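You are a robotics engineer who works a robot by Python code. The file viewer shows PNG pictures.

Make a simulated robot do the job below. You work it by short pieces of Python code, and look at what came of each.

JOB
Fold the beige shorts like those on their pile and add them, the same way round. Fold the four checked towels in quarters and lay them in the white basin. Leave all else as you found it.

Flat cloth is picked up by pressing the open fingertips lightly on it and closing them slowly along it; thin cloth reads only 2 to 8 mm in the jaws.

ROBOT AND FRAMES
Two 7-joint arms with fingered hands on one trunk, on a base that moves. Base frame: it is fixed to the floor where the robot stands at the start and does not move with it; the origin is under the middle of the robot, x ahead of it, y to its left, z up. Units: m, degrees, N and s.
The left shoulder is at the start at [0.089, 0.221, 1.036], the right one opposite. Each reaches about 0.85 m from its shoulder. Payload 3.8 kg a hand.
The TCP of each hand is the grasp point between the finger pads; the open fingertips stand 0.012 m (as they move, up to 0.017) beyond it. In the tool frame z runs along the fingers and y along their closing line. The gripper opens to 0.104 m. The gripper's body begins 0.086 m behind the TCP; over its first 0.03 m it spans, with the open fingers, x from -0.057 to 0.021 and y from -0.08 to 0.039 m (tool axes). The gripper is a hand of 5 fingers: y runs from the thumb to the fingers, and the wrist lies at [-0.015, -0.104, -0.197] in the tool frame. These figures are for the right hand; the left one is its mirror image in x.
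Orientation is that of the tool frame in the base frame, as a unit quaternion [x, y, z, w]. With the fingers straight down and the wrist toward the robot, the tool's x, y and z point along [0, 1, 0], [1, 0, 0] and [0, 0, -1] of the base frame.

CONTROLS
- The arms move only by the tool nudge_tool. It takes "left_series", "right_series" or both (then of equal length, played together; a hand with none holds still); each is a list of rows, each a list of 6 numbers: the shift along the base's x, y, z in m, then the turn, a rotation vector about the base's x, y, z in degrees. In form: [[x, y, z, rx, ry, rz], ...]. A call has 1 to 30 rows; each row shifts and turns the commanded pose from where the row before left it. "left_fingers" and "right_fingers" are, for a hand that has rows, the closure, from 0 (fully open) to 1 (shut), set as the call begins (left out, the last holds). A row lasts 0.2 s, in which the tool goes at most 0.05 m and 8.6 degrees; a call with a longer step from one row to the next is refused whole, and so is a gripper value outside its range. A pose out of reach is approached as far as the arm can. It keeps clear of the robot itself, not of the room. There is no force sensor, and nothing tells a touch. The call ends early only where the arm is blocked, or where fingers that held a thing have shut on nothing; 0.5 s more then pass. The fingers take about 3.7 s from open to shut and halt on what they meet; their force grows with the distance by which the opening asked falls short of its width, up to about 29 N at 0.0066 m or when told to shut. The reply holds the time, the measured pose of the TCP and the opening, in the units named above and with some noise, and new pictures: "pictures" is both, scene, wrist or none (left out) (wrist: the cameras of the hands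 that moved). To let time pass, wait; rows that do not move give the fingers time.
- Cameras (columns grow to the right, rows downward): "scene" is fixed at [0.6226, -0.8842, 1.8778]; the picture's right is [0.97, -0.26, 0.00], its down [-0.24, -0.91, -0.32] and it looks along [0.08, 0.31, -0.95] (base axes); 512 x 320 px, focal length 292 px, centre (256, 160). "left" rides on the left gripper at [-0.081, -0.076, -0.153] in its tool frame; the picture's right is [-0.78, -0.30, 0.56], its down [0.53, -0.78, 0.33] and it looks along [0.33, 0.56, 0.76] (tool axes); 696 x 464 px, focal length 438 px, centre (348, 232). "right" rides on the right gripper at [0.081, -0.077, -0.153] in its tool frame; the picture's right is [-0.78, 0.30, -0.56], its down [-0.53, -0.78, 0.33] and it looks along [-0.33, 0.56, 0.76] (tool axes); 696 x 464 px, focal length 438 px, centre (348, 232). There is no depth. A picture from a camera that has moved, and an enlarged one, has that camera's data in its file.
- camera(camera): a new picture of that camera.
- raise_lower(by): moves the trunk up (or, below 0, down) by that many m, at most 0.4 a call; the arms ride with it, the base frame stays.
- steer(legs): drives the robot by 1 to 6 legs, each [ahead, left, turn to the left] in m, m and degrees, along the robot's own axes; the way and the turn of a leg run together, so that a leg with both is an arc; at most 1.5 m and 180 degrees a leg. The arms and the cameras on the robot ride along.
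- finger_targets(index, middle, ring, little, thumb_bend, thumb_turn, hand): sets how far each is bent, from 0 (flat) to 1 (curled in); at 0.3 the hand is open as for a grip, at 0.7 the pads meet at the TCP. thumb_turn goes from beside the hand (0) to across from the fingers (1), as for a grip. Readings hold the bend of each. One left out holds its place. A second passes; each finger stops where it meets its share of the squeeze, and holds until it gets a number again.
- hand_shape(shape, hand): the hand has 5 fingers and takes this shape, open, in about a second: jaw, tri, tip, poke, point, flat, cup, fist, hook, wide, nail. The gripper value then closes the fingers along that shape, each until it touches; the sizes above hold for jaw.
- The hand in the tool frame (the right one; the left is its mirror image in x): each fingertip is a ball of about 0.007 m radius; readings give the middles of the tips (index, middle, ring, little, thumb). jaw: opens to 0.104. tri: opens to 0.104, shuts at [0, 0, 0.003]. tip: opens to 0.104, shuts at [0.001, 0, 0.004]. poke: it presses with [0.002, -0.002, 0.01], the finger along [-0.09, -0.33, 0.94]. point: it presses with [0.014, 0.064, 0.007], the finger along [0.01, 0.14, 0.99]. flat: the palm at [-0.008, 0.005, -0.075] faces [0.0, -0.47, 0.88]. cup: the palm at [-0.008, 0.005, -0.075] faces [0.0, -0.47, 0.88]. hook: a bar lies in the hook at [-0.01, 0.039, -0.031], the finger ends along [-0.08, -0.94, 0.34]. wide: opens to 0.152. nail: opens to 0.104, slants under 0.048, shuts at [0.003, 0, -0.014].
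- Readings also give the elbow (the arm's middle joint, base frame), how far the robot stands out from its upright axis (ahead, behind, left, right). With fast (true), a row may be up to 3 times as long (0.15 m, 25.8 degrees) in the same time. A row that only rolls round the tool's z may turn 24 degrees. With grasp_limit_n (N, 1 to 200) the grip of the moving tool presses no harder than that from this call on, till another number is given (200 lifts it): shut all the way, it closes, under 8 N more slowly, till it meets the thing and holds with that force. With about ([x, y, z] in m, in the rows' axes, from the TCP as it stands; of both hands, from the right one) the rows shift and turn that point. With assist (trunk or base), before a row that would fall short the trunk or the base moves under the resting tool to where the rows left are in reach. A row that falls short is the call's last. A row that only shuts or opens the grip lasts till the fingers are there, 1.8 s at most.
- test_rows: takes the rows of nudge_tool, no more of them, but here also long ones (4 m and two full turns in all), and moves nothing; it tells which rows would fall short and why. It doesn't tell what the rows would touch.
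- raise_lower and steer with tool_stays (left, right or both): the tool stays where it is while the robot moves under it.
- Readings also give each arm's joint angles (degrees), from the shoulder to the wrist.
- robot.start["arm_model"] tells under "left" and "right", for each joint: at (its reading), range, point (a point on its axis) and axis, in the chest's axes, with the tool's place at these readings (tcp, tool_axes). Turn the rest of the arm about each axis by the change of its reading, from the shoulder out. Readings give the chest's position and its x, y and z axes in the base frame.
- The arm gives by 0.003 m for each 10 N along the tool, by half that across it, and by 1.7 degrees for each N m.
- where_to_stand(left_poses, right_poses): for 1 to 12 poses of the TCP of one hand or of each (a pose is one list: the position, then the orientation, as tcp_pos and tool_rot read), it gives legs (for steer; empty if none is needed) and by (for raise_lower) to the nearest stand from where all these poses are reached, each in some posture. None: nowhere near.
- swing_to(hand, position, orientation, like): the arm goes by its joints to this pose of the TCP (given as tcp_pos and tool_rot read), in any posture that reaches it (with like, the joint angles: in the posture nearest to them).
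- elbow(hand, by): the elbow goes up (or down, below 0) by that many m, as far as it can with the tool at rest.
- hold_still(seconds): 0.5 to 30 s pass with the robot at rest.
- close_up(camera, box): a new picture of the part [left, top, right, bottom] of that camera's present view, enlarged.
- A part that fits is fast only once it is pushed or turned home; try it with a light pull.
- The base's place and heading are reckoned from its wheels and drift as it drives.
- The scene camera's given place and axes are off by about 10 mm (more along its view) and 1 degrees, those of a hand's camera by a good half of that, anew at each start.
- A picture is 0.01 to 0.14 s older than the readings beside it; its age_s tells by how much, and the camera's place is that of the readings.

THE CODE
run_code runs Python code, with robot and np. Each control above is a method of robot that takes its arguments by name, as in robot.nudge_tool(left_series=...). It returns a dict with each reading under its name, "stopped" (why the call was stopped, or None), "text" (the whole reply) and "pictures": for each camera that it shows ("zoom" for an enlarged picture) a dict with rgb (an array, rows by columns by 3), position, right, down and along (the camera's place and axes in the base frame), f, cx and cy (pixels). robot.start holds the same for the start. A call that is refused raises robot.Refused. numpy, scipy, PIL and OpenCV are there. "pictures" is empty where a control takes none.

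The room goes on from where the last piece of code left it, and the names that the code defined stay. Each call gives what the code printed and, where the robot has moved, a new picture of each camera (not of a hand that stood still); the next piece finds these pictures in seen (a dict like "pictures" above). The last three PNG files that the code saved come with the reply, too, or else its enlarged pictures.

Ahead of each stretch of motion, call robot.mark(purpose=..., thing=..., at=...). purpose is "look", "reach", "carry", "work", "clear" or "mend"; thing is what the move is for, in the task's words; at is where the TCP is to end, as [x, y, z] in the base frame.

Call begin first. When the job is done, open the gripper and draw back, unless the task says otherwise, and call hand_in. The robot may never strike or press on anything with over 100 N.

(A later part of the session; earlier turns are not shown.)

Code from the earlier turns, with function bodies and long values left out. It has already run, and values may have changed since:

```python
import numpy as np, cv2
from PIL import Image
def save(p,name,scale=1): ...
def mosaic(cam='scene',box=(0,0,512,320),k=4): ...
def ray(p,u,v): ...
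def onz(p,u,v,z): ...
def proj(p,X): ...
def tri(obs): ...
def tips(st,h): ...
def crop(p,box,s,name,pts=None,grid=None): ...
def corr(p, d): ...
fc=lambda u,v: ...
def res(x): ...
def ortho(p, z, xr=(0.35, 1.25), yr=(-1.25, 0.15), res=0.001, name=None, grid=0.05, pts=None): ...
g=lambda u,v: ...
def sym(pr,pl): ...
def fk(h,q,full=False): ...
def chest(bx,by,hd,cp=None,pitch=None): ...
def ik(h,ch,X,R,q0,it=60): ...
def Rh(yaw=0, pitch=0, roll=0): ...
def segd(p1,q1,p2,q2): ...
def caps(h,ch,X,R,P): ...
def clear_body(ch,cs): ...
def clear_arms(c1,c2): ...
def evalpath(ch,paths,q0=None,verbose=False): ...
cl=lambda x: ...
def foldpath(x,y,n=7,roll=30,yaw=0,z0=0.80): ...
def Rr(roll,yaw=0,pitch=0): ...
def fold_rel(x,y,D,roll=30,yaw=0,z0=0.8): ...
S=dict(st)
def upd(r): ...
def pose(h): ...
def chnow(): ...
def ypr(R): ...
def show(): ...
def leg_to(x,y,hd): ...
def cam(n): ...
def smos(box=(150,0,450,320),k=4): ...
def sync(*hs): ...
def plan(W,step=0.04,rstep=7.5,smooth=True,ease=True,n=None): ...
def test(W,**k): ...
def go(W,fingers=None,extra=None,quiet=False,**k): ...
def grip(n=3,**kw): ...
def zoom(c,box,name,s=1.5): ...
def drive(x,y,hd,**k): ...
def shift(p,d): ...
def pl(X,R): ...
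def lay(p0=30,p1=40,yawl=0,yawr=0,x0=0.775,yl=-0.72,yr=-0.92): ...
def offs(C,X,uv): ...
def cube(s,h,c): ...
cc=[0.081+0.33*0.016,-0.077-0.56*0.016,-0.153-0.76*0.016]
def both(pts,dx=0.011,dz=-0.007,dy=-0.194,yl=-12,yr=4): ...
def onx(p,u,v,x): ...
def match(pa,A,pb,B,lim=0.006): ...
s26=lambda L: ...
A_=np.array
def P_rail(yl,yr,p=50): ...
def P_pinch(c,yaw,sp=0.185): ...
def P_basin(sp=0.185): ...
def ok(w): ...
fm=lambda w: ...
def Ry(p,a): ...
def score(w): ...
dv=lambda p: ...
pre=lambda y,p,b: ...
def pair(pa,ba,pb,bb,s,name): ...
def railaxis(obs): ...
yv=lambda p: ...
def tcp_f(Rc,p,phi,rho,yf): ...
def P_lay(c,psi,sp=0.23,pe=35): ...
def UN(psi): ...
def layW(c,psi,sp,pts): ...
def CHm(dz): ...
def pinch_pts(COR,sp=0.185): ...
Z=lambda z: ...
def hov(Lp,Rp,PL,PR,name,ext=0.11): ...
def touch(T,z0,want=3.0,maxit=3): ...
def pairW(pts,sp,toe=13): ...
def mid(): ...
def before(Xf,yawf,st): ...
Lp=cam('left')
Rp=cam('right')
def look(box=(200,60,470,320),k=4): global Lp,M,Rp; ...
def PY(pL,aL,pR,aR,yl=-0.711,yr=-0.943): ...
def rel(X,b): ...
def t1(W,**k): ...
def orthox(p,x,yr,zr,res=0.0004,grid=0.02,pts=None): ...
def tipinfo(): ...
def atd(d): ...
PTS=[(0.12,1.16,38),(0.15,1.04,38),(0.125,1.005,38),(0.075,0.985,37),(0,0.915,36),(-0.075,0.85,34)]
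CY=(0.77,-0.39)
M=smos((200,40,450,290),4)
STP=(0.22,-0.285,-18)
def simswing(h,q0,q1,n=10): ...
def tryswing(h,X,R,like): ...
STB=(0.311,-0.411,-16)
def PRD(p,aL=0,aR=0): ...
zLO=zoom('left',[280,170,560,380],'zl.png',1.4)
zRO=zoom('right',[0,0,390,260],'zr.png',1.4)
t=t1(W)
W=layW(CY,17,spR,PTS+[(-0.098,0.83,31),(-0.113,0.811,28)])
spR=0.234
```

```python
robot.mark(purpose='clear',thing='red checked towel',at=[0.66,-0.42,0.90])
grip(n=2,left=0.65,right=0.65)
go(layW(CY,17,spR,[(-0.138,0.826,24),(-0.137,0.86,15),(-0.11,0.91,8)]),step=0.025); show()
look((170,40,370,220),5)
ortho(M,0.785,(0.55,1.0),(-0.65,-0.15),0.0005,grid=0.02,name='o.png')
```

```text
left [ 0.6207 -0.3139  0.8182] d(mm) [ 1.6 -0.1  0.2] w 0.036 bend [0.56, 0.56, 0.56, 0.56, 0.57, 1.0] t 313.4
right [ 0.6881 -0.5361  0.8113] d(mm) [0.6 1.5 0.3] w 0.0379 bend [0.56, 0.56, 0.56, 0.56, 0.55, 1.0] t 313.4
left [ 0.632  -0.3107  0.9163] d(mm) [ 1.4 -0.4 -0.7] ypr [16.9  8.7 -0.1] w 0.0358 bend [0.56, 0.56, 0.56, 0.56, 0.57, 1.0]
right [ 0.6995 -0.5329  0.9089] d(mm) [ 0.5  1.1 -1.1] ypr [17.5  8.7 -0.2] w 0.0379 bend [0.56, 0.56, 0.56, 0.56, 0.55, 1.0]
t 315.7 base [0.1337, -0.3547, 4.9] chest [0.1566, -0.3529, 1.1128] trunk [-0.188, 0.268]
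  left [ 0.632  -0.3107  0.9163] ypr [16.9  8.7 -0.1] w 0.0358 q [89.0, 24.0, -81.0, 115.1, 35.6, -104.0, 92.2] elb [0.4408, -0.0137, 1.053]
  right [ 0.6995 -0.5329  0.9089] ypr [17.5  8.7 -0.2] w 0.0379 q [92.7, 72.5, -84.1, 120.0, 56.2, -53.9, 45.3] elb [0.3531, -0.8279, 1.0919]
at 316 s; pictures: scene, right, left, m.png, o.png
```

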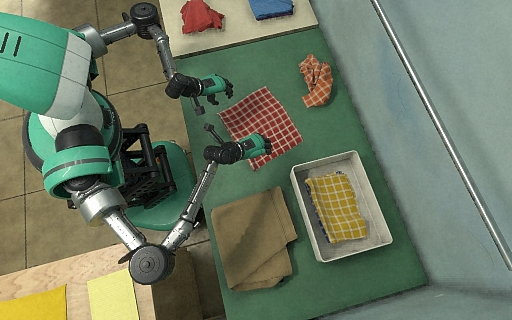

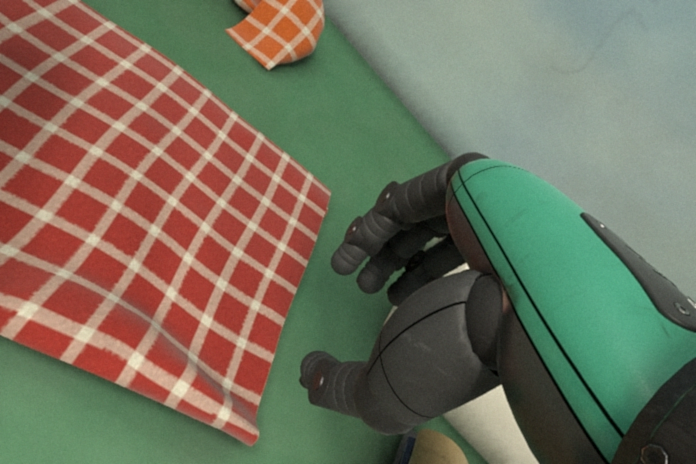

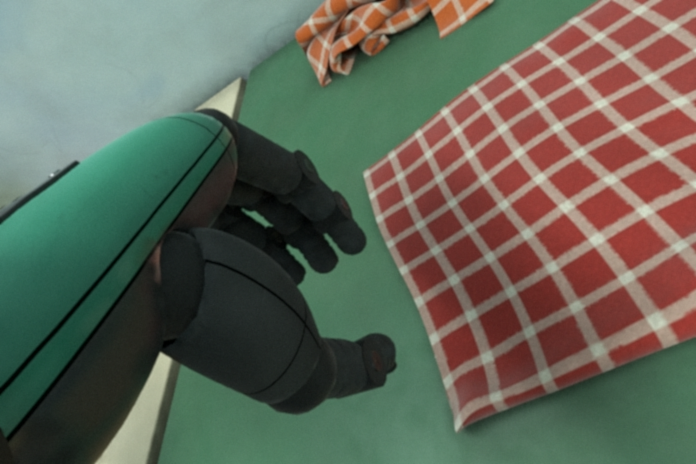

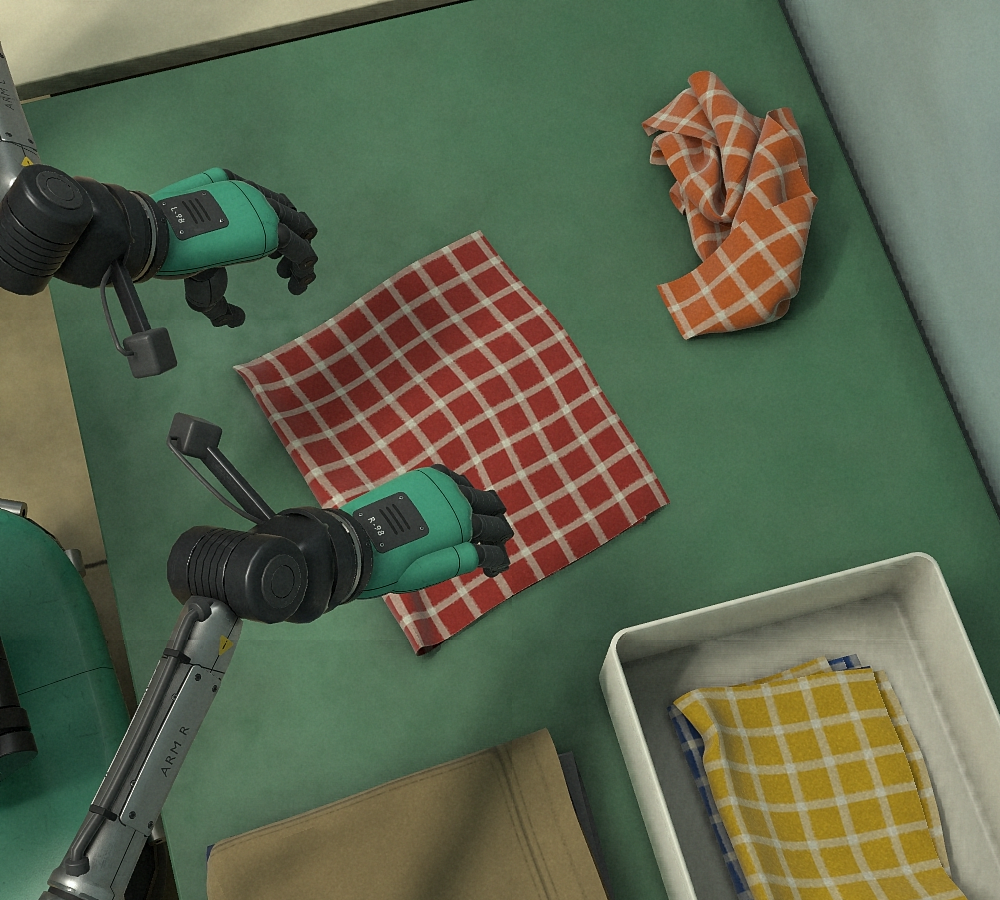

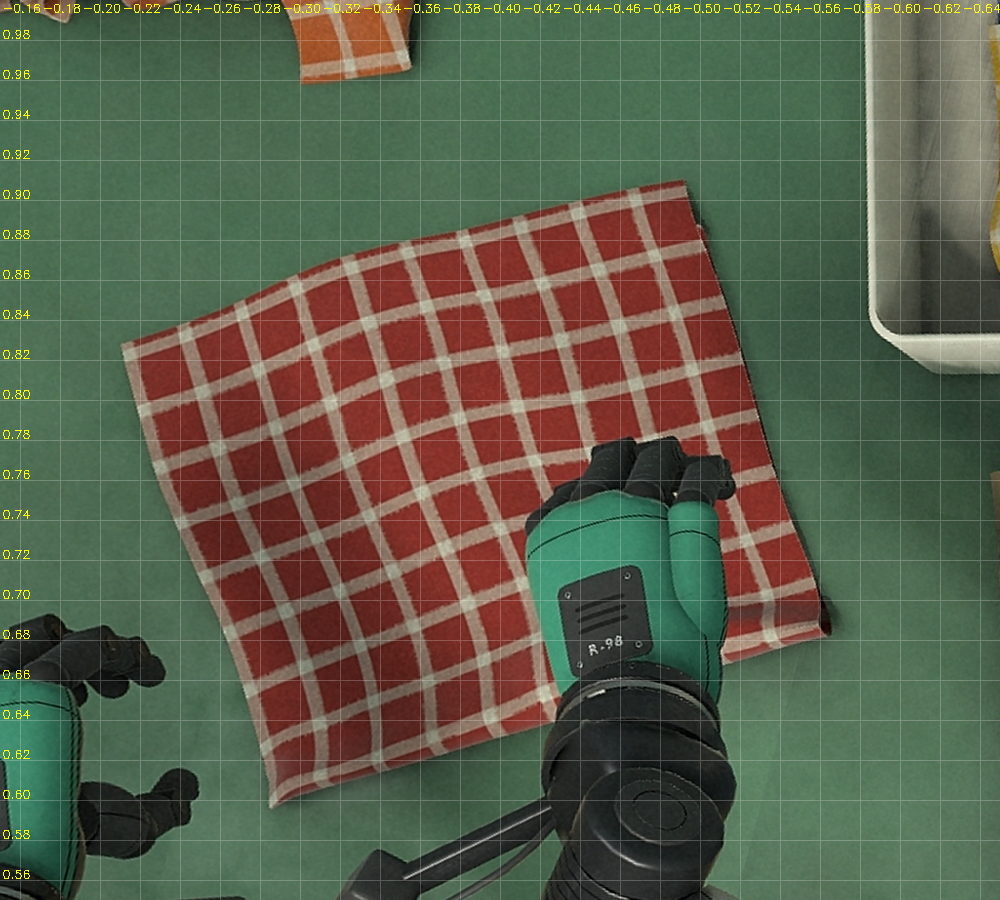

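```python
CORr=np.array([[0.829,-0.211],[0.909,-0.493],[0.683,-0.565],[0.596,-0.285]])
PLm,PRm,yawp=pinch_pts(CORr,0.182); u_=(PLm-PRm)/0.182; PLm=PLm-0.002*u_; PRm=PRm-0.002*u_; print(PLm,PRm,yawp)
OFF=A_([-0.002,-0.0115,0]); PL=PLm+OFF[:2]; PR=PRm+OFF[:2]
robot.mark(purpose='reach',thing='red checked towel: centre line for the second fold',at=[float(PL[0]),float(PL[1]),0.79])
XL,ywL=before([*PL,0.925],yawp-13,STP); XR,ywR=before([*PR,0.918],yawp+13,STP)
W=pairW([((XL[0]+XR[0])/2*.5+0.333,(XL[1]+XR[1])/4-0.211,0.925,-16,6)],0.21,toe=7)
W['left'].append((XL,Rh(ywL,4))); W['right'].append((XR,Rh(ywR,4)))
r=test(W,rstep=8)
if 'every row' in r['text']:
    go(W,fingers={'left':0.52,'right':0.52},rstep=8); drive(*STP)
    W={'left':[(A_([*PL,0.85]),Rh(yawp-13,0))],'right':[(A_([*PR,0.843]),Rh(yawp+13,0))]}
    go(W,step=0.035); look((170,20,370,220),5); hov(Lp,Rp,PL,PR,'h.png')
```

```text
[ 0.83906282 -0.3615225 ] [ 0.66562537 -0.41668997] -72.35502827821365
rows 11 | every row is in reach
{'err': 0.0, 'body': 0.129, 'arms': 0.02, 'elb': 77.497, 'zmin': 1.05, 'lim': 15.387}
left [ 0.7382 -0.1971  0.924 ] d(mm) [ 1.8 -1.4 -1. ] ypr [-62.6   4.6  -0.3] w 0.048 bend [0.51, 0.51, 0.51, 0.51, 0.51, 1.0]
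right [ 0.5987 -0.3123  0.9169] d(mm) [ 0.6  1.7 -1.1] ypr [-36.    4.7  -0.2] w 0.049 bend [0.51, 0.51, 0.51, 0.51, 0.51, 1.0]
t 321.0 base [0.2192, -0.2884, -17.4] chest [0.2407, -0.2931, 1.1133] trunk [-0.188, 0.268]
  left [ 0.8373 -0.3721  0.9232] ypr [-85.1   4.5  -0.3] w 0.048 q [87.5, 38.9, -68.3, 77.0, 100.1, -65.5, -35.5] elb [0.6219, -0.0121, 1.0598]
  right [ 0.6641 -0.4253  0.9167] ypr [-58.6   4.5  -0.2] w 0.049 q [108.0, 12.9, -96.2, 106.0, 64.3, -111.9, 129.0] elb [0.4749, -0.638, 1.1389]
left [ 0.8368 -0.3754  0.8497] d(mm) [-0.3 -2.4 -0.3] ypr [-85.6   1.   -0.2] w 0.048 bend [0.51, 0.51, 0.51, 0.51, 0.51, 1.0]
right [ 0.6637 -0.4273  0.842 ] d(mm) [ 0.1  0.9 -1. ] ypr [-58.7   0.9  -0.1] w 0.049 bend [0.51, 0.51, 0.51, 0.51, 0.51, 1.0]
at 322 s; pictures: scene, right, left, m.png, h.png
```

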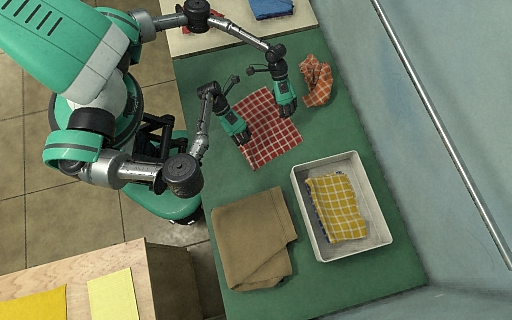

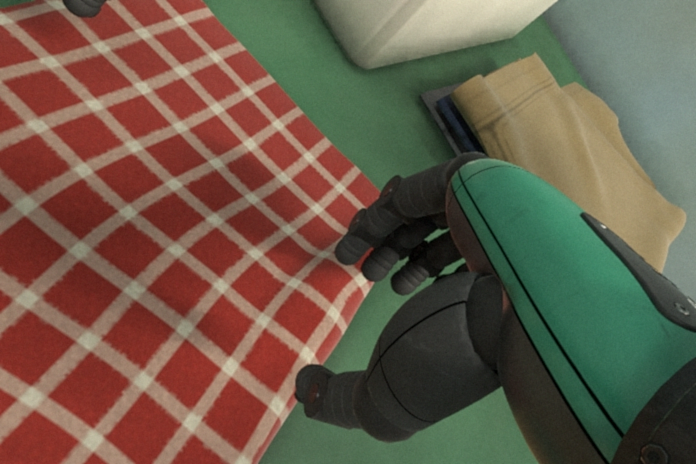

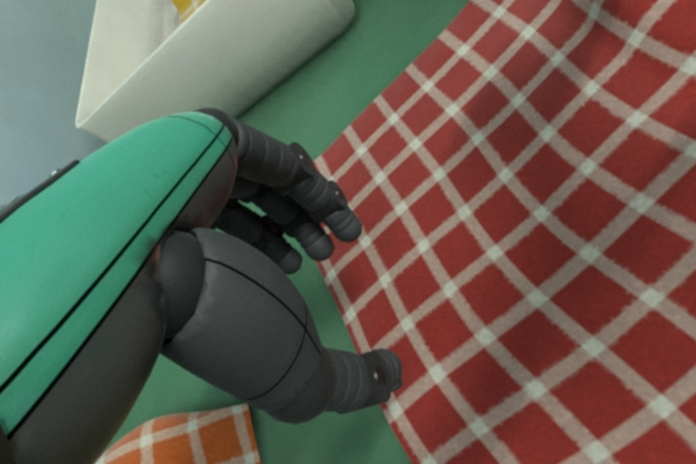

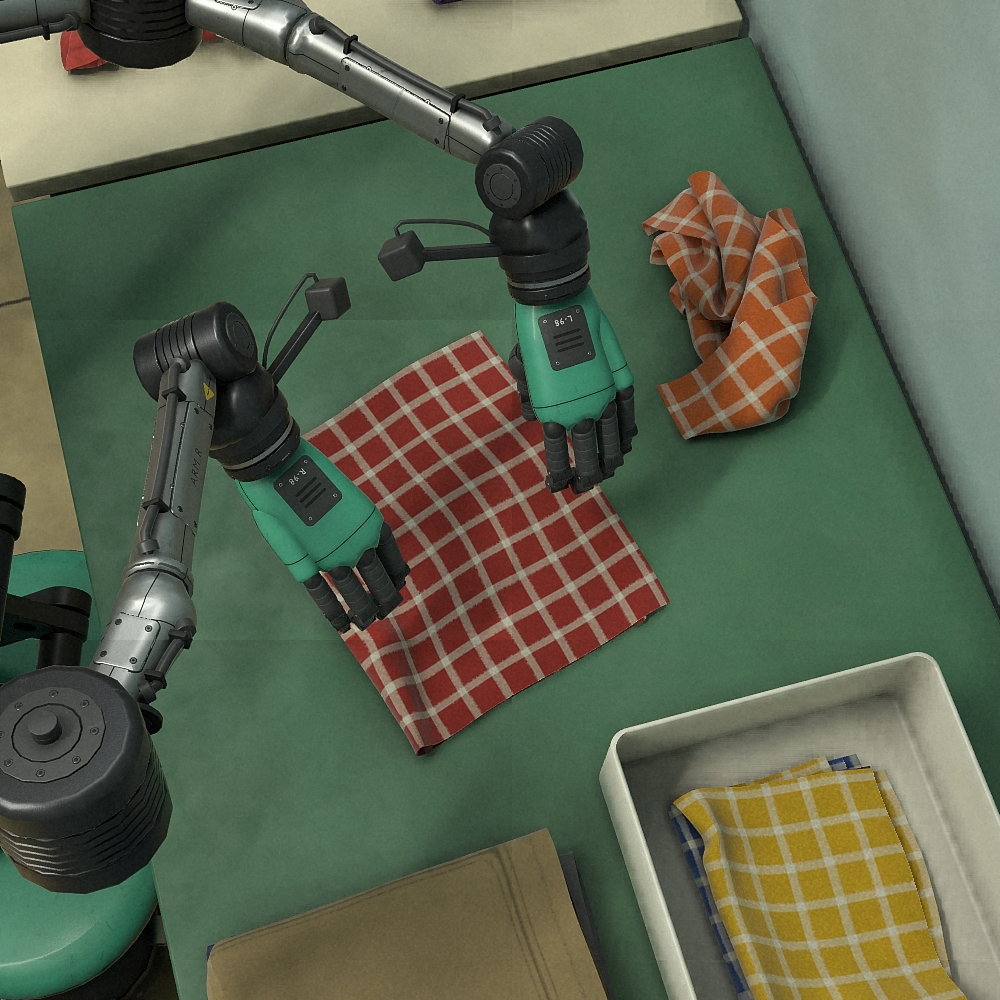

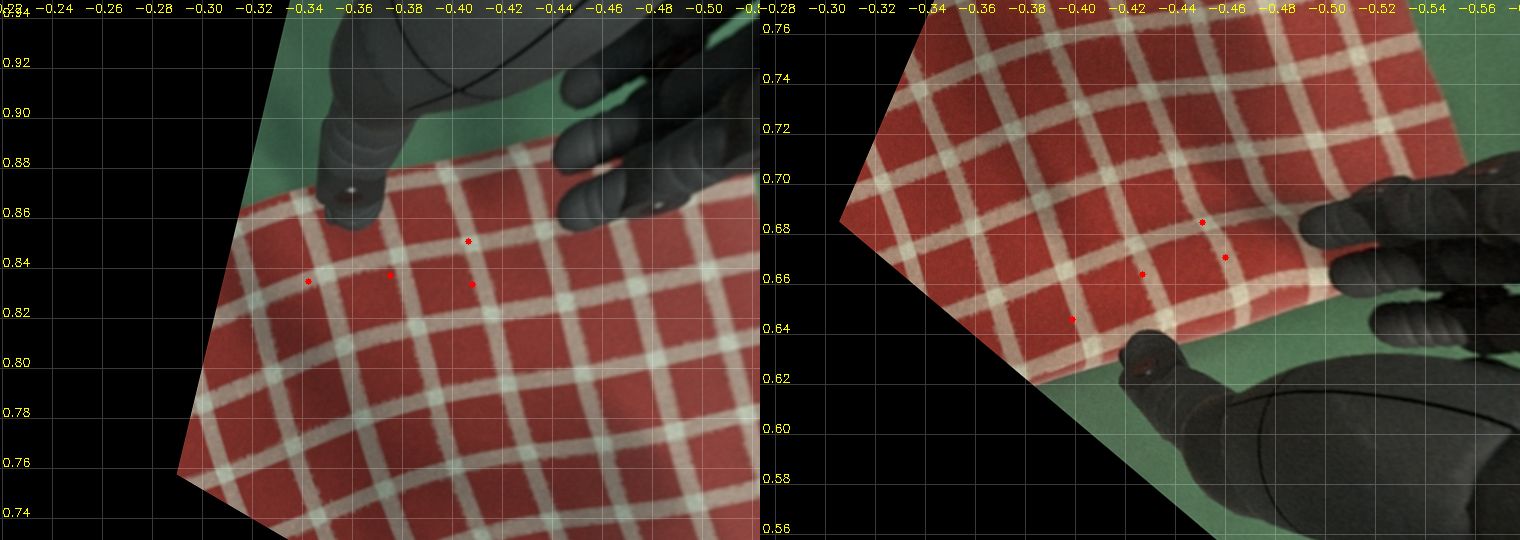

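```python
PL=A_([0.8375,-0.372]); PR=A_([0.6625,-0.4285])
touch({'left':PL,'right':PR},{'left':0.794,'right':0.7855})
robot.mark(purpose='work',thing='red checked towel: second fold',at=[0.75,-0.40,0.93])
grip(n=2,left=1,right=1)
c,sp2,yw=mid(); print(c,sp2,yw)
go(pairW([(c[0],c[1],0.83,yw,2),(c[0],c[1],0.935,yw,8)],sp2+0.003),step=0.022)
look((170,20,370,220),5)
```

```text
left [ 0.8369 -0.3748  0.7975] d(mm) [-0.6 -2.8  3.5] ypr [-85.6   1.    0.1] w 0.0482 bend [0.51, 0.51, 0.51, 0.51, 0.51, 1.0]
right [ 0.6629 -0.4269  0.7884] d(mm) [0.4 1.6 2.9] ypr [-58.7   0.9   0.2] w 0.049 bend [0.51, 0.51, 0.51, 0.51, 0.5, 1.0]
left [ 0.8365 -0.3745  0.7976] d(mm) [-1.  -2.5  3.6] w 0.0 bend [0.7, 0.71, 0.72, 0.72, 0.69, 1.0] t 327.0
right [ 0.6633 -0.4263  0.7883] d(mm) [0.8 2.2 2.8] w 0.0 bend [0.71, 0.73, 0.72, 0.72, 0.62, 1.0] t 327.0
[ 0.75    -0.40025  0.78975] 0.18389467093964418 -72.10695554648368
left [ 0.8377 -0.3736  0.9421] d(mm) [-1.2 -2.1  0.1] ypr [-85.3   8.4  -0.3] w 0.0 bend [0.7, 0.71, 0.72, 0.72, 0.69, 1.0]
right [ 0.6611 -0.4272  0.935 ] d(mm) [ 0.   1.8 -0. ] ypr [-58.8   8.7  -0. ] w 0.0 bend [0.71, 0.73, 0.72, 0.72, 0.63, 1.0]
at 331 s; pictures: scene, right, left, m.png
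```

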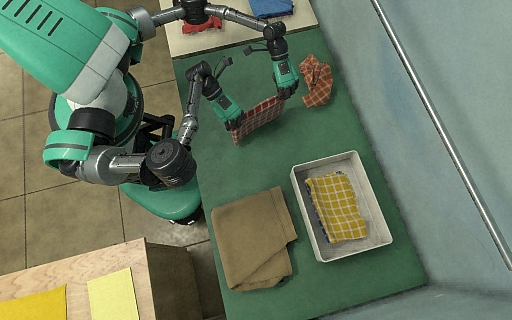

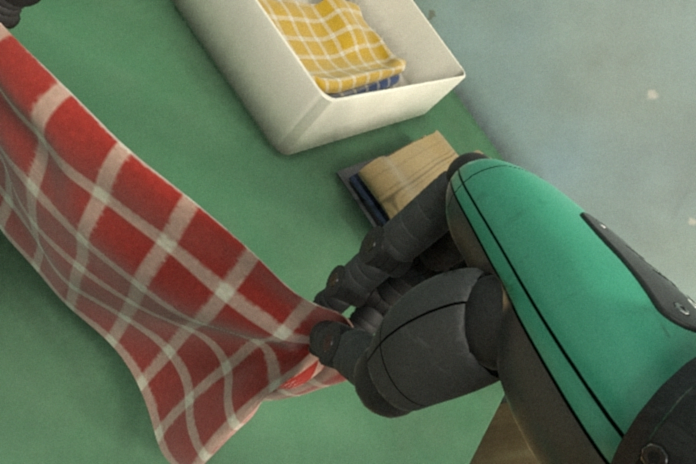

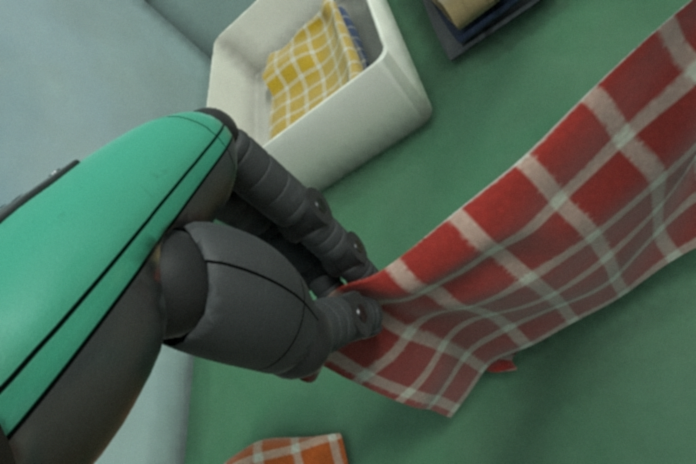

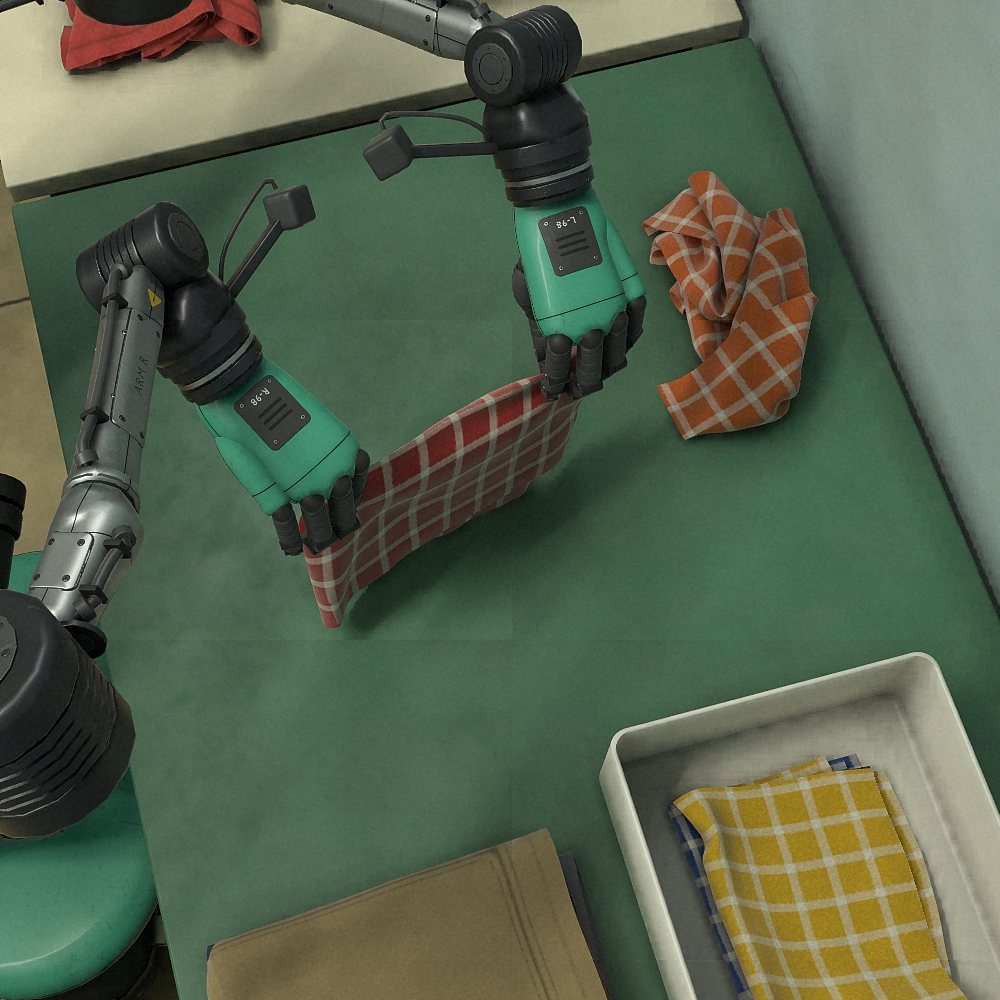

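```python
spq=sp2+0.004
X,yw=before([0.975,-0.793,1.04],0,STB); print(X,yw)
robot.mark(purpose='carry',thing='red checked towel',at=[0.975,-0.793,1.04])
W=pairW([(0.785,-0.455,1.01,-47,20),(X[0],X[1],1.04,yw,40)],spq)
t=t1(W); print(t[:120])
if 'every row' in t:
    go(W,step=0.035,rstep=6.5)
    drive(*STB)
    look((250,90,430,290),5)
```

```text
[ 0.8736687  -0.68650894  1.04      ] -1.3999999999999986
every row is in reach
left fingertips at the last pose, as now bent (base frame): [[0.881, -0.602, 1.046], [0.883, -0.58
left [ 0.8763 -0.5947  1.0463] d(mm) [ 0.3 -2.1 -0.7] ypr [-14.6  40.8  -0.2] w 0.0 bend [0.7, 0.71, 0.72, 0.72, 0.69, 1.0]
right [ 0.8719 -0.7785  1.0392] d(mm) [ 0.5  1.9 -0.8] ypr [12.1 40.6 -0.6] w 0.0 bend [0.71, 0.72, 0.72, 0.72, 0.63, 1.0]
t 337.1 base [0.3046, -0.4106, -16.2] chest [0.3299, -0.4141, 1.1145] trunk [-0.189, 0.267]
  left [ 0.9743 -0.6995  1.047 ] ypr [-13.2  40.8  -0.2] w 0.0 q [93.7, 0.1, -76.3, 67.7, 4.6, -71.5, 75.4] elb [0.7001, -0.32, 1.0781]
  right [ 0.9745 -0.8834  1.0395] ypr [13.5 40.6 -0.5] w 0.0 q [128.5, 41.4, -140.7, 62.4, 39.9, 21.9, 78.1] elb [0.464, -0.8689, 1.195]
at 340 s; pictures: scene, right, left, m.png
```

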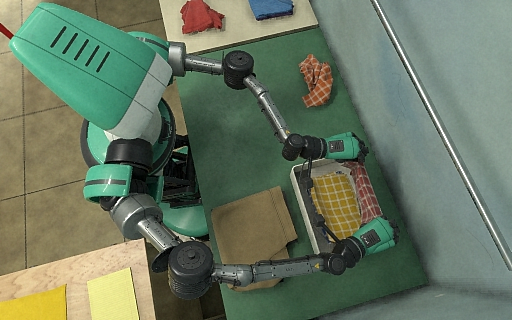

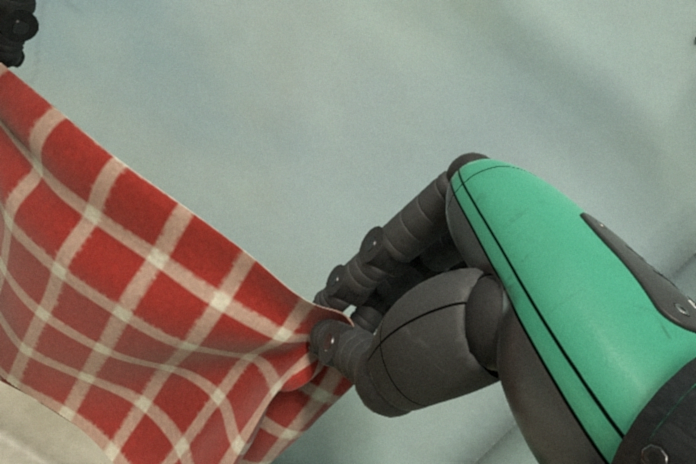

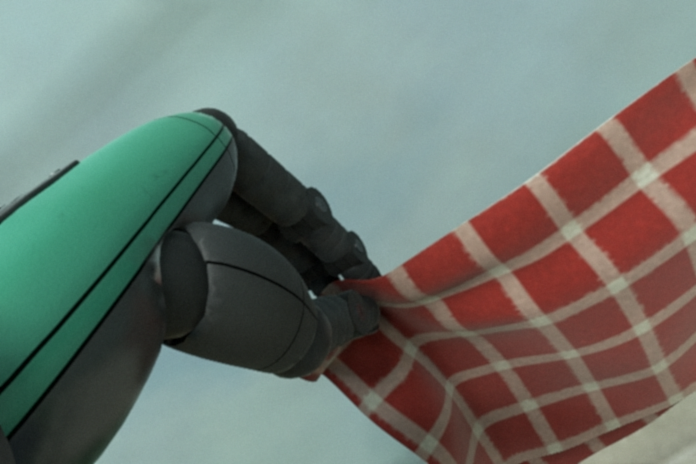

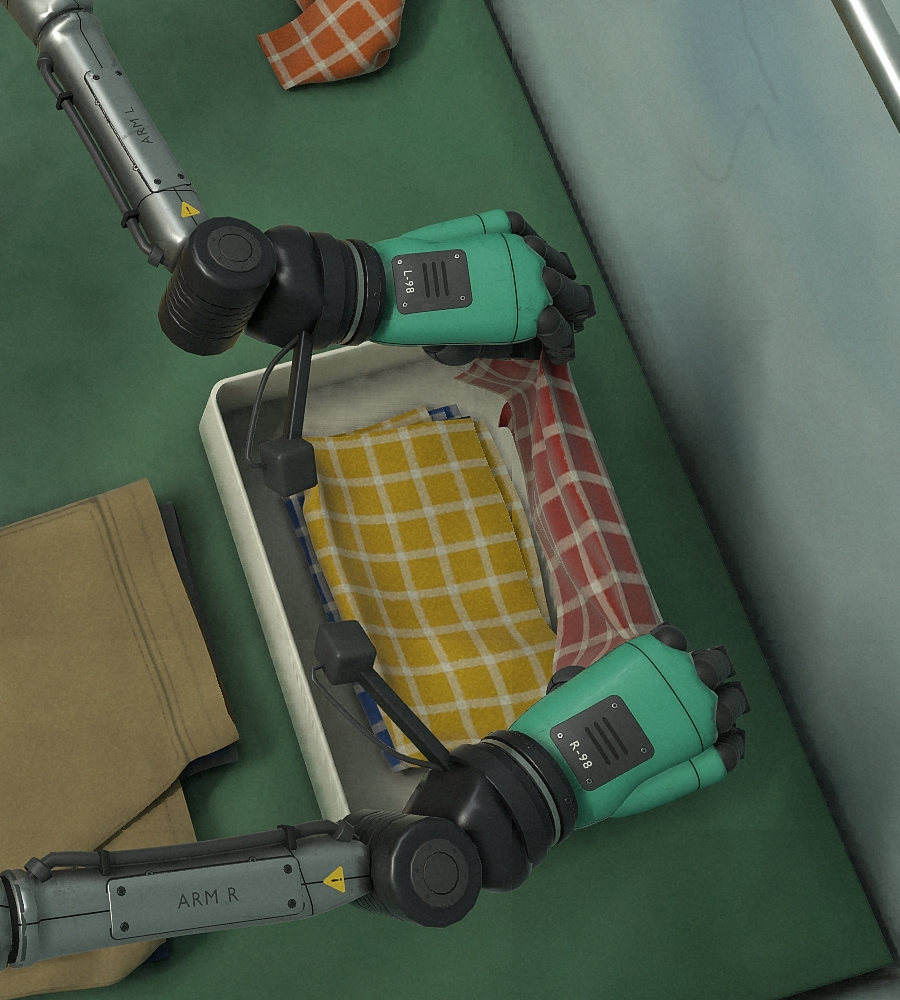

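```python
print(offs(M,cube(S,'left',cc),(288,466)),offs(M,cube(S,'right',cc),(344,651)))
OFF=A_([-0.006,-0.0125,0])
for uv in[(455,376),(500,420),(520,470),(545,550),(556,620),(553,680)]: print((onz(M,*uv,0.905)+OFF).round(3))
Image.fromarray(M['rgb'][330:750,400:700].astype(np.uint8)).resize((750,1050),Image.LANCZOS).save('c.png')
YB=-0.793
BP=[(1.0,1.0,43),(1.012,0.955,43),(1.008,0.933,41),(0.98,0.924,37),(0.958,0.91,32)]
W=pairW([(x,YB,z,0,p) for x,z,p in BP],spq); t=t1(W); print(t[:100])
```

```text
[-0.0083 -0.014   0.    ] [-0.0079 -0.0101  0.    ]
[ 0.968 -0.668  0.905]
[ 0.987 -0.705  0.905]
[ 0.988 -0.742  0.905]
[ 0.985 -0.797  0.905]
[ 0.975 -0.842  0.905]
[ 0.96  -0.878  0.905]
every row is in reach
left fingertips at the last pose, as now bent (base frame): [[0.963, -0.708, 0
at 340 s; pictures: scene, c.png
```

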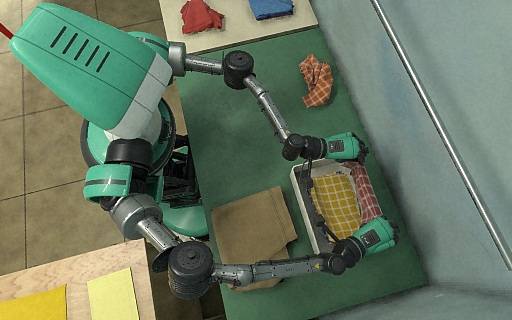

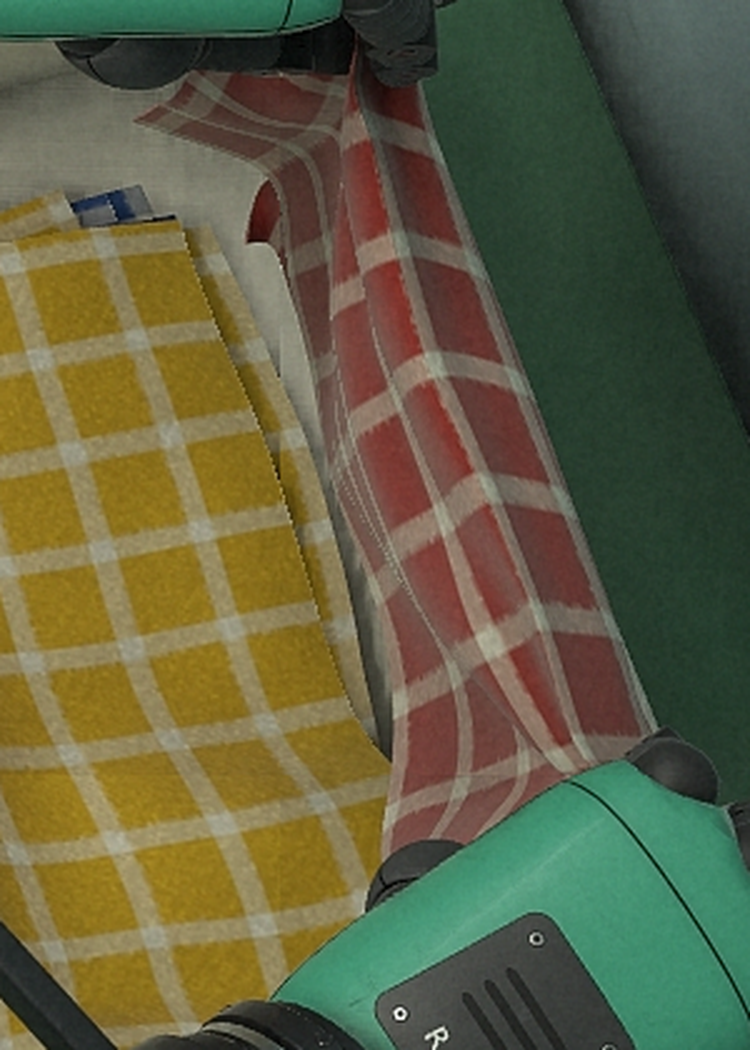

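```python
robot.mark(purpose='carry',thing='red checked towel into the white basin',at=[0.887,YB,0.838])
BP=[(1.003,1.0,43),(1.016,0.952,43),(1.012,0.93,41),(0.983,0.921,37),(0.96,0.908,32),(0.93,0.885,22),(0.903,0.855,13),(0.888,0.838,8)]
W=pairW([(x,YB,z,0,p) for x,z,p in BP],spq); t=t1(W); print(t[:100])
if 'every row' in t:
    go(W,step=0.02); look((270,130,420,280),6)
    ortho(shift(M,OFF),0.808,(0.8,1.08),(-0.98,-0.6),0.0005,grid=0.02,name='o.png')
```

```text
every row is in reach
left fingertips at the last pose, as now bent (base frame): [[0.893, -0.708, 0
left [ 0.8881 -0.7021  0.845 ] d(mm) [ 0.1 -3.   0. ] ypr [-13.3   9.   -0.1] w 0.0 bend [0.7, 0.71, 0.72, 0.72, 0.69, 1.0]
right [ 0.8885 -0.8848  0.8374] d(mm) [ 0.5  2.1 -0.6] ypr [13.1  8.8 -0.4] w 0.0 bend [0.71, 0.72, 0.72, 0.72, 0.63, 1.0]
at 343 s; pictures: scene, right, left, m.png, o.png
```

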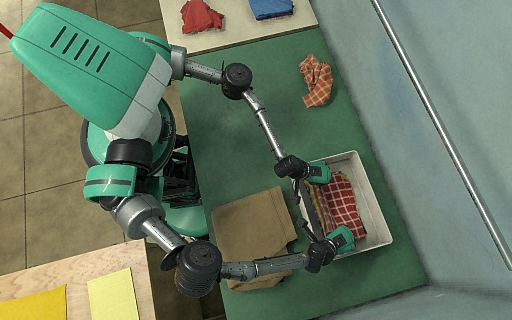

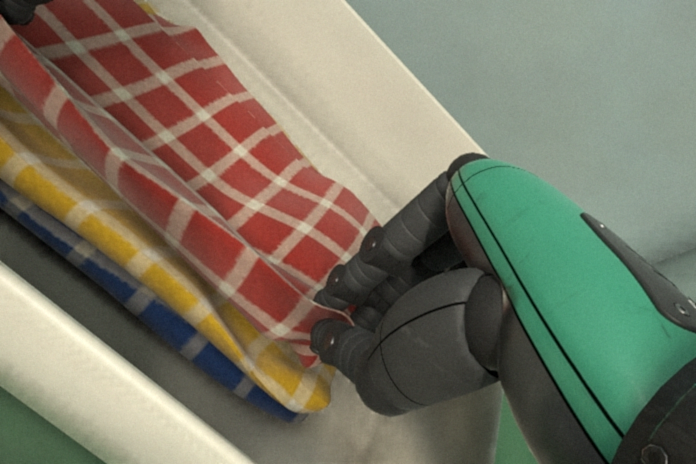

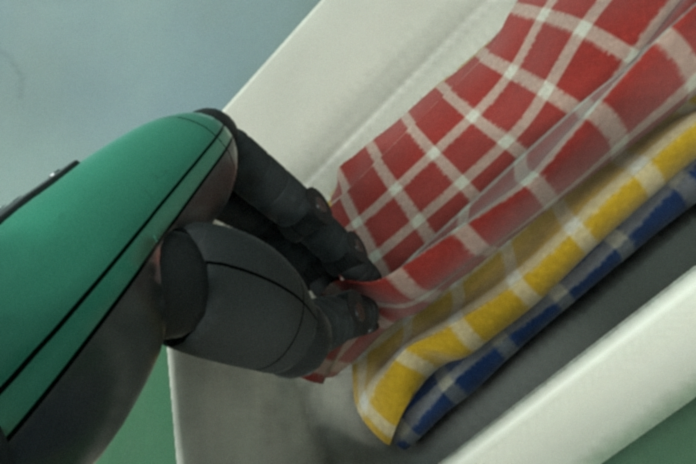

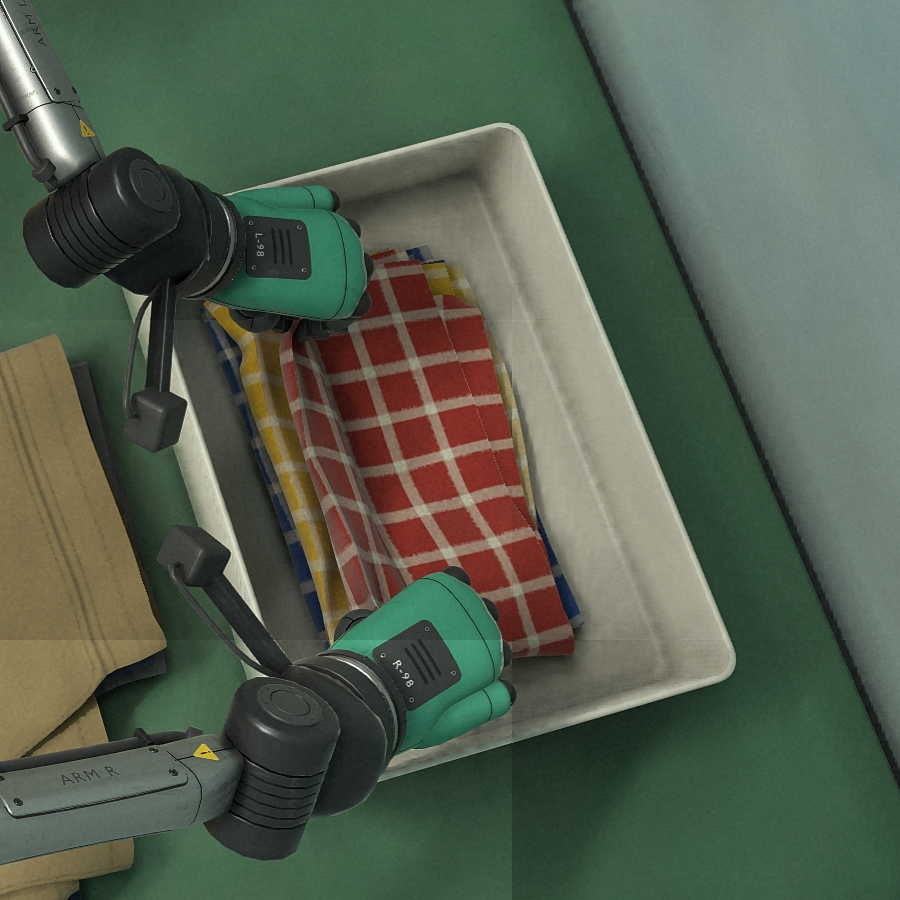

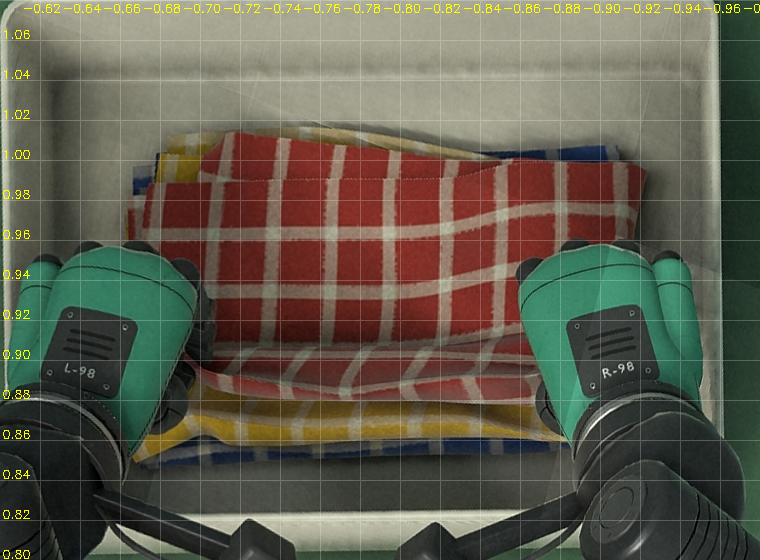

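```python
go(pairW([(0.880,YB,0.835,0,5)],spq-0.002),quiet=True)
robot.mark(purpose='clear',thing='red checked towel',at=[0.87,YB,0.96])
grip(n=2,left=0.66,right=0.66)
go(pairW([(0.867,YB,0.844,0,1),(0.864,YB,0.87,0,3),(0.868,YB,0.96,0,18)],spq),step=0.025); show()
look((270,130,420,280),6)
ortho(shift(M,OFF),0.812,(0.8,1.08),(-0.98,-0.6),0.0005,grid=0.02,name='o.png')
```

```text
left [ 0.8809 -0.7014  0.8418] d(mm) [ 0.9 -1.3 -0.2] w 0.0367 bend [0.56, 0.56, 0.57, 0.56, 0.56, 1.0] t 345.7
right [ 0.881  -0.8839  0.8339] d(mm) [ 1.   2.  -1.1] w 0.0365 bend [0.56, 0.56, 0.56, 0.56, 0.55, 1.0] t 345.7
left [ 0.869  -0.7006  0.9663] d(mm) [ 1.  -1.5 -0.7] ypr [-13.3  18.8  -0.2] w 0.037 bend [0.56, 0.56, 0.57, 0.56, 0.55, 1.0]
right [ 0.8691 -0.8852  0.9597] d(mm) [ 1.1  1.7 -0.3] ypr [13.2 18.6 -0.4] w 0.0362 bend [0.57, 0.56, 0.56, 0.56, 0.55, 1.0]
t 347.6 base [0.3046, -0.4105, -16.2] chest [0.3303, -0.4142, 1.1142] trunk [-0.189, 0.267]
  left [ 0.869  -0.7006  0.9663] ypr [-13.3  18.8  -0.2] w 0.037 q [98.8, 0.5, -85.6, 77.7, 32.1, -83.5, 81.1] elb [0.7019, -0.3189, 1.0989]
  right [ 0.8691 -0.8852  0.9597] ypr [13.2 18.6 -0.4] w 0.0362 q [133.4, 57.4, -135.4, 82.6, -42.9, 23.6, 146.6] elb [0.3941, -0.907, 1.1839]
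at 348 s; pictures: scene, right, left, m.png, o.png
```

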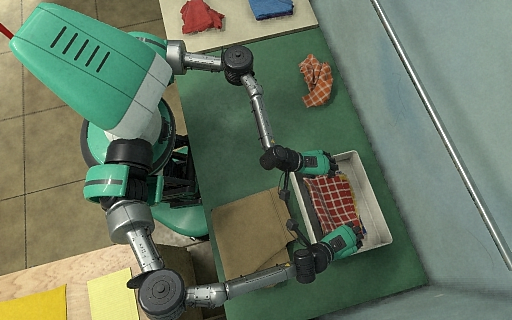

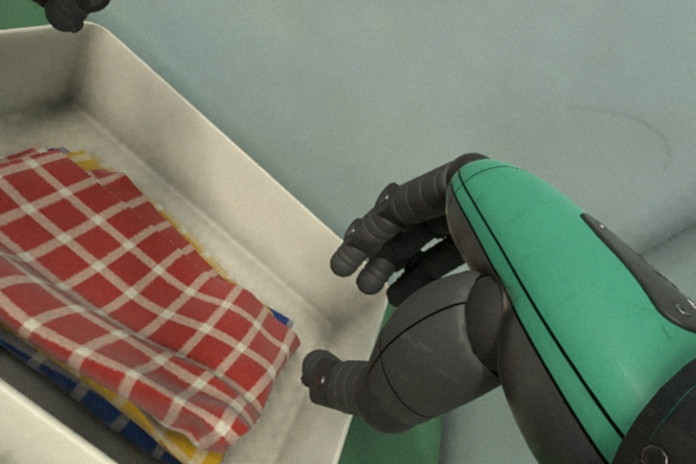

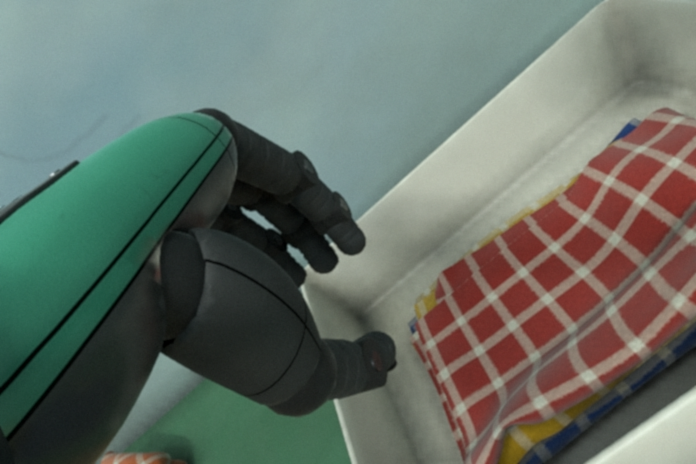

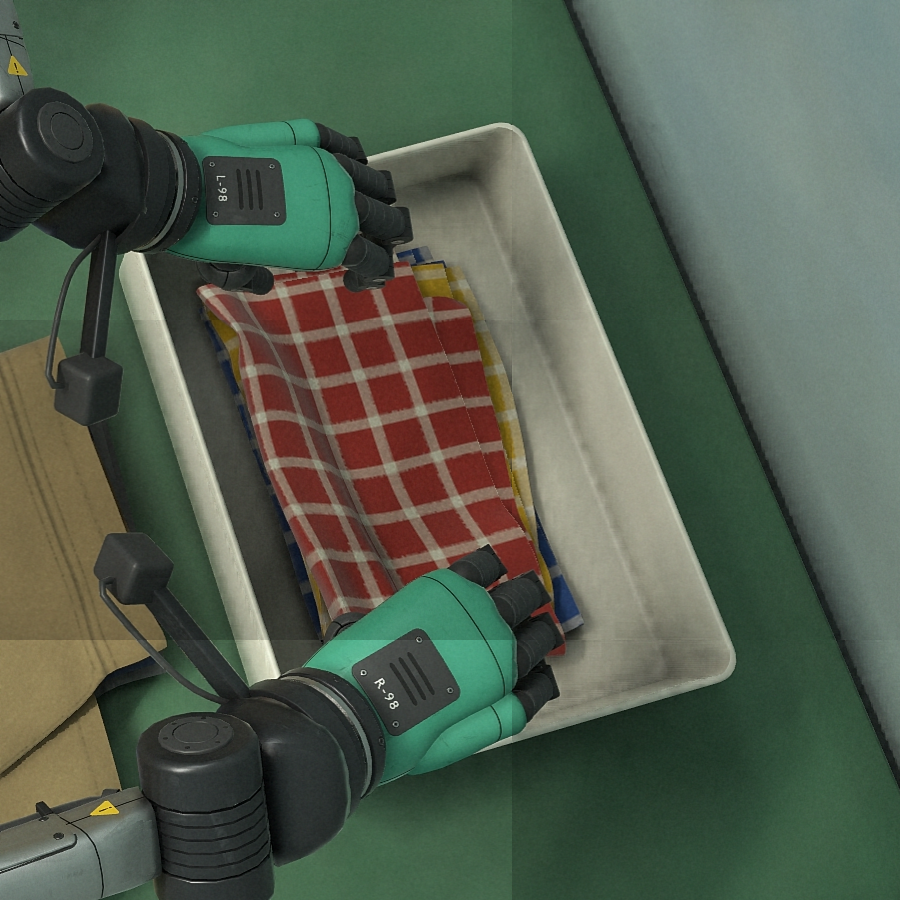

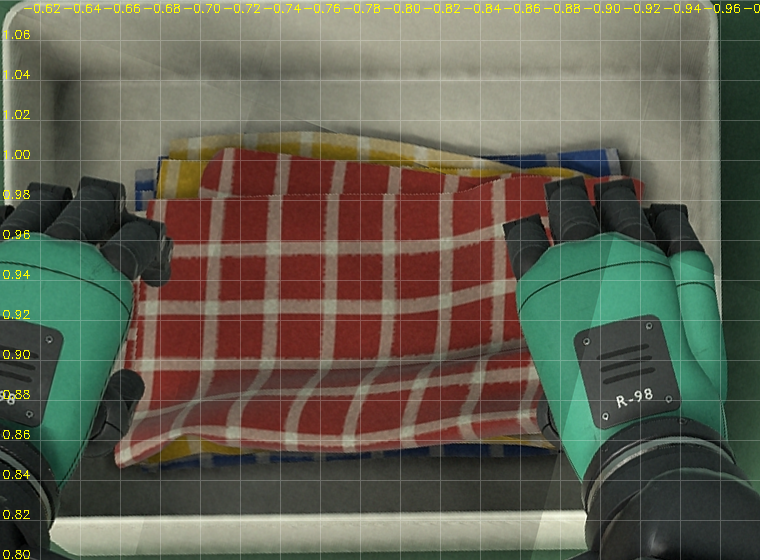

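```python
O=smos((285,40,345,120),6); save(O,'m.png',2)
OFF=A_([-0.006,-0.0125,0])
ortho(shift(O,OFF),0.79,(0.92,1.16),(-0.42,-0.08),0.0003,grid=0.02,name='o.png')
for n,a,b in[('C1',(585/1.4,581/1.4),(59/1.4,460/1.4)),('tip',(801/1.4,492/1.4),(163/1.4,613/1.4)),('x11',(674/1.4,521/1.4),(122/1.4,526/1.4)),('x21',(627/1.4,409/1.4),(222/1.4,486/1.4)),('x31',(569/1.4,305/1.4),(307/1.4,428/1.4)),('x22',(727/1.4,352/1.4),(281/1.4,549/1.4)),('far',(403/1.4,87/1.4),(513/1.4,313/1.4))]:
    X,e=tri([(zLO,*a),(zRO,*b)]); print(n,X.round(3),e)
```

```text
C1 [ 0.963 -0.306  0.768] [0.0037 0.0037]
tip [ 0.968 -0.366  0.775] [0.003 0.003]
x11 [ 0.968 -0.335  0.774] [0.0039 0.0039]
x21 [ 0.992 -0.334  0.79 ] [0.0047 0.0047]
x31 [ 1.01  -0.333  0.816] [0.0045 0.0045]
x22 [ 0.996 -0.363  0.797] [0.0036 0.0036]
far [ 1.094 -0.298  0.832] [0.0067 0.0067]
at 348 s; pictures: m.png, o.png
```

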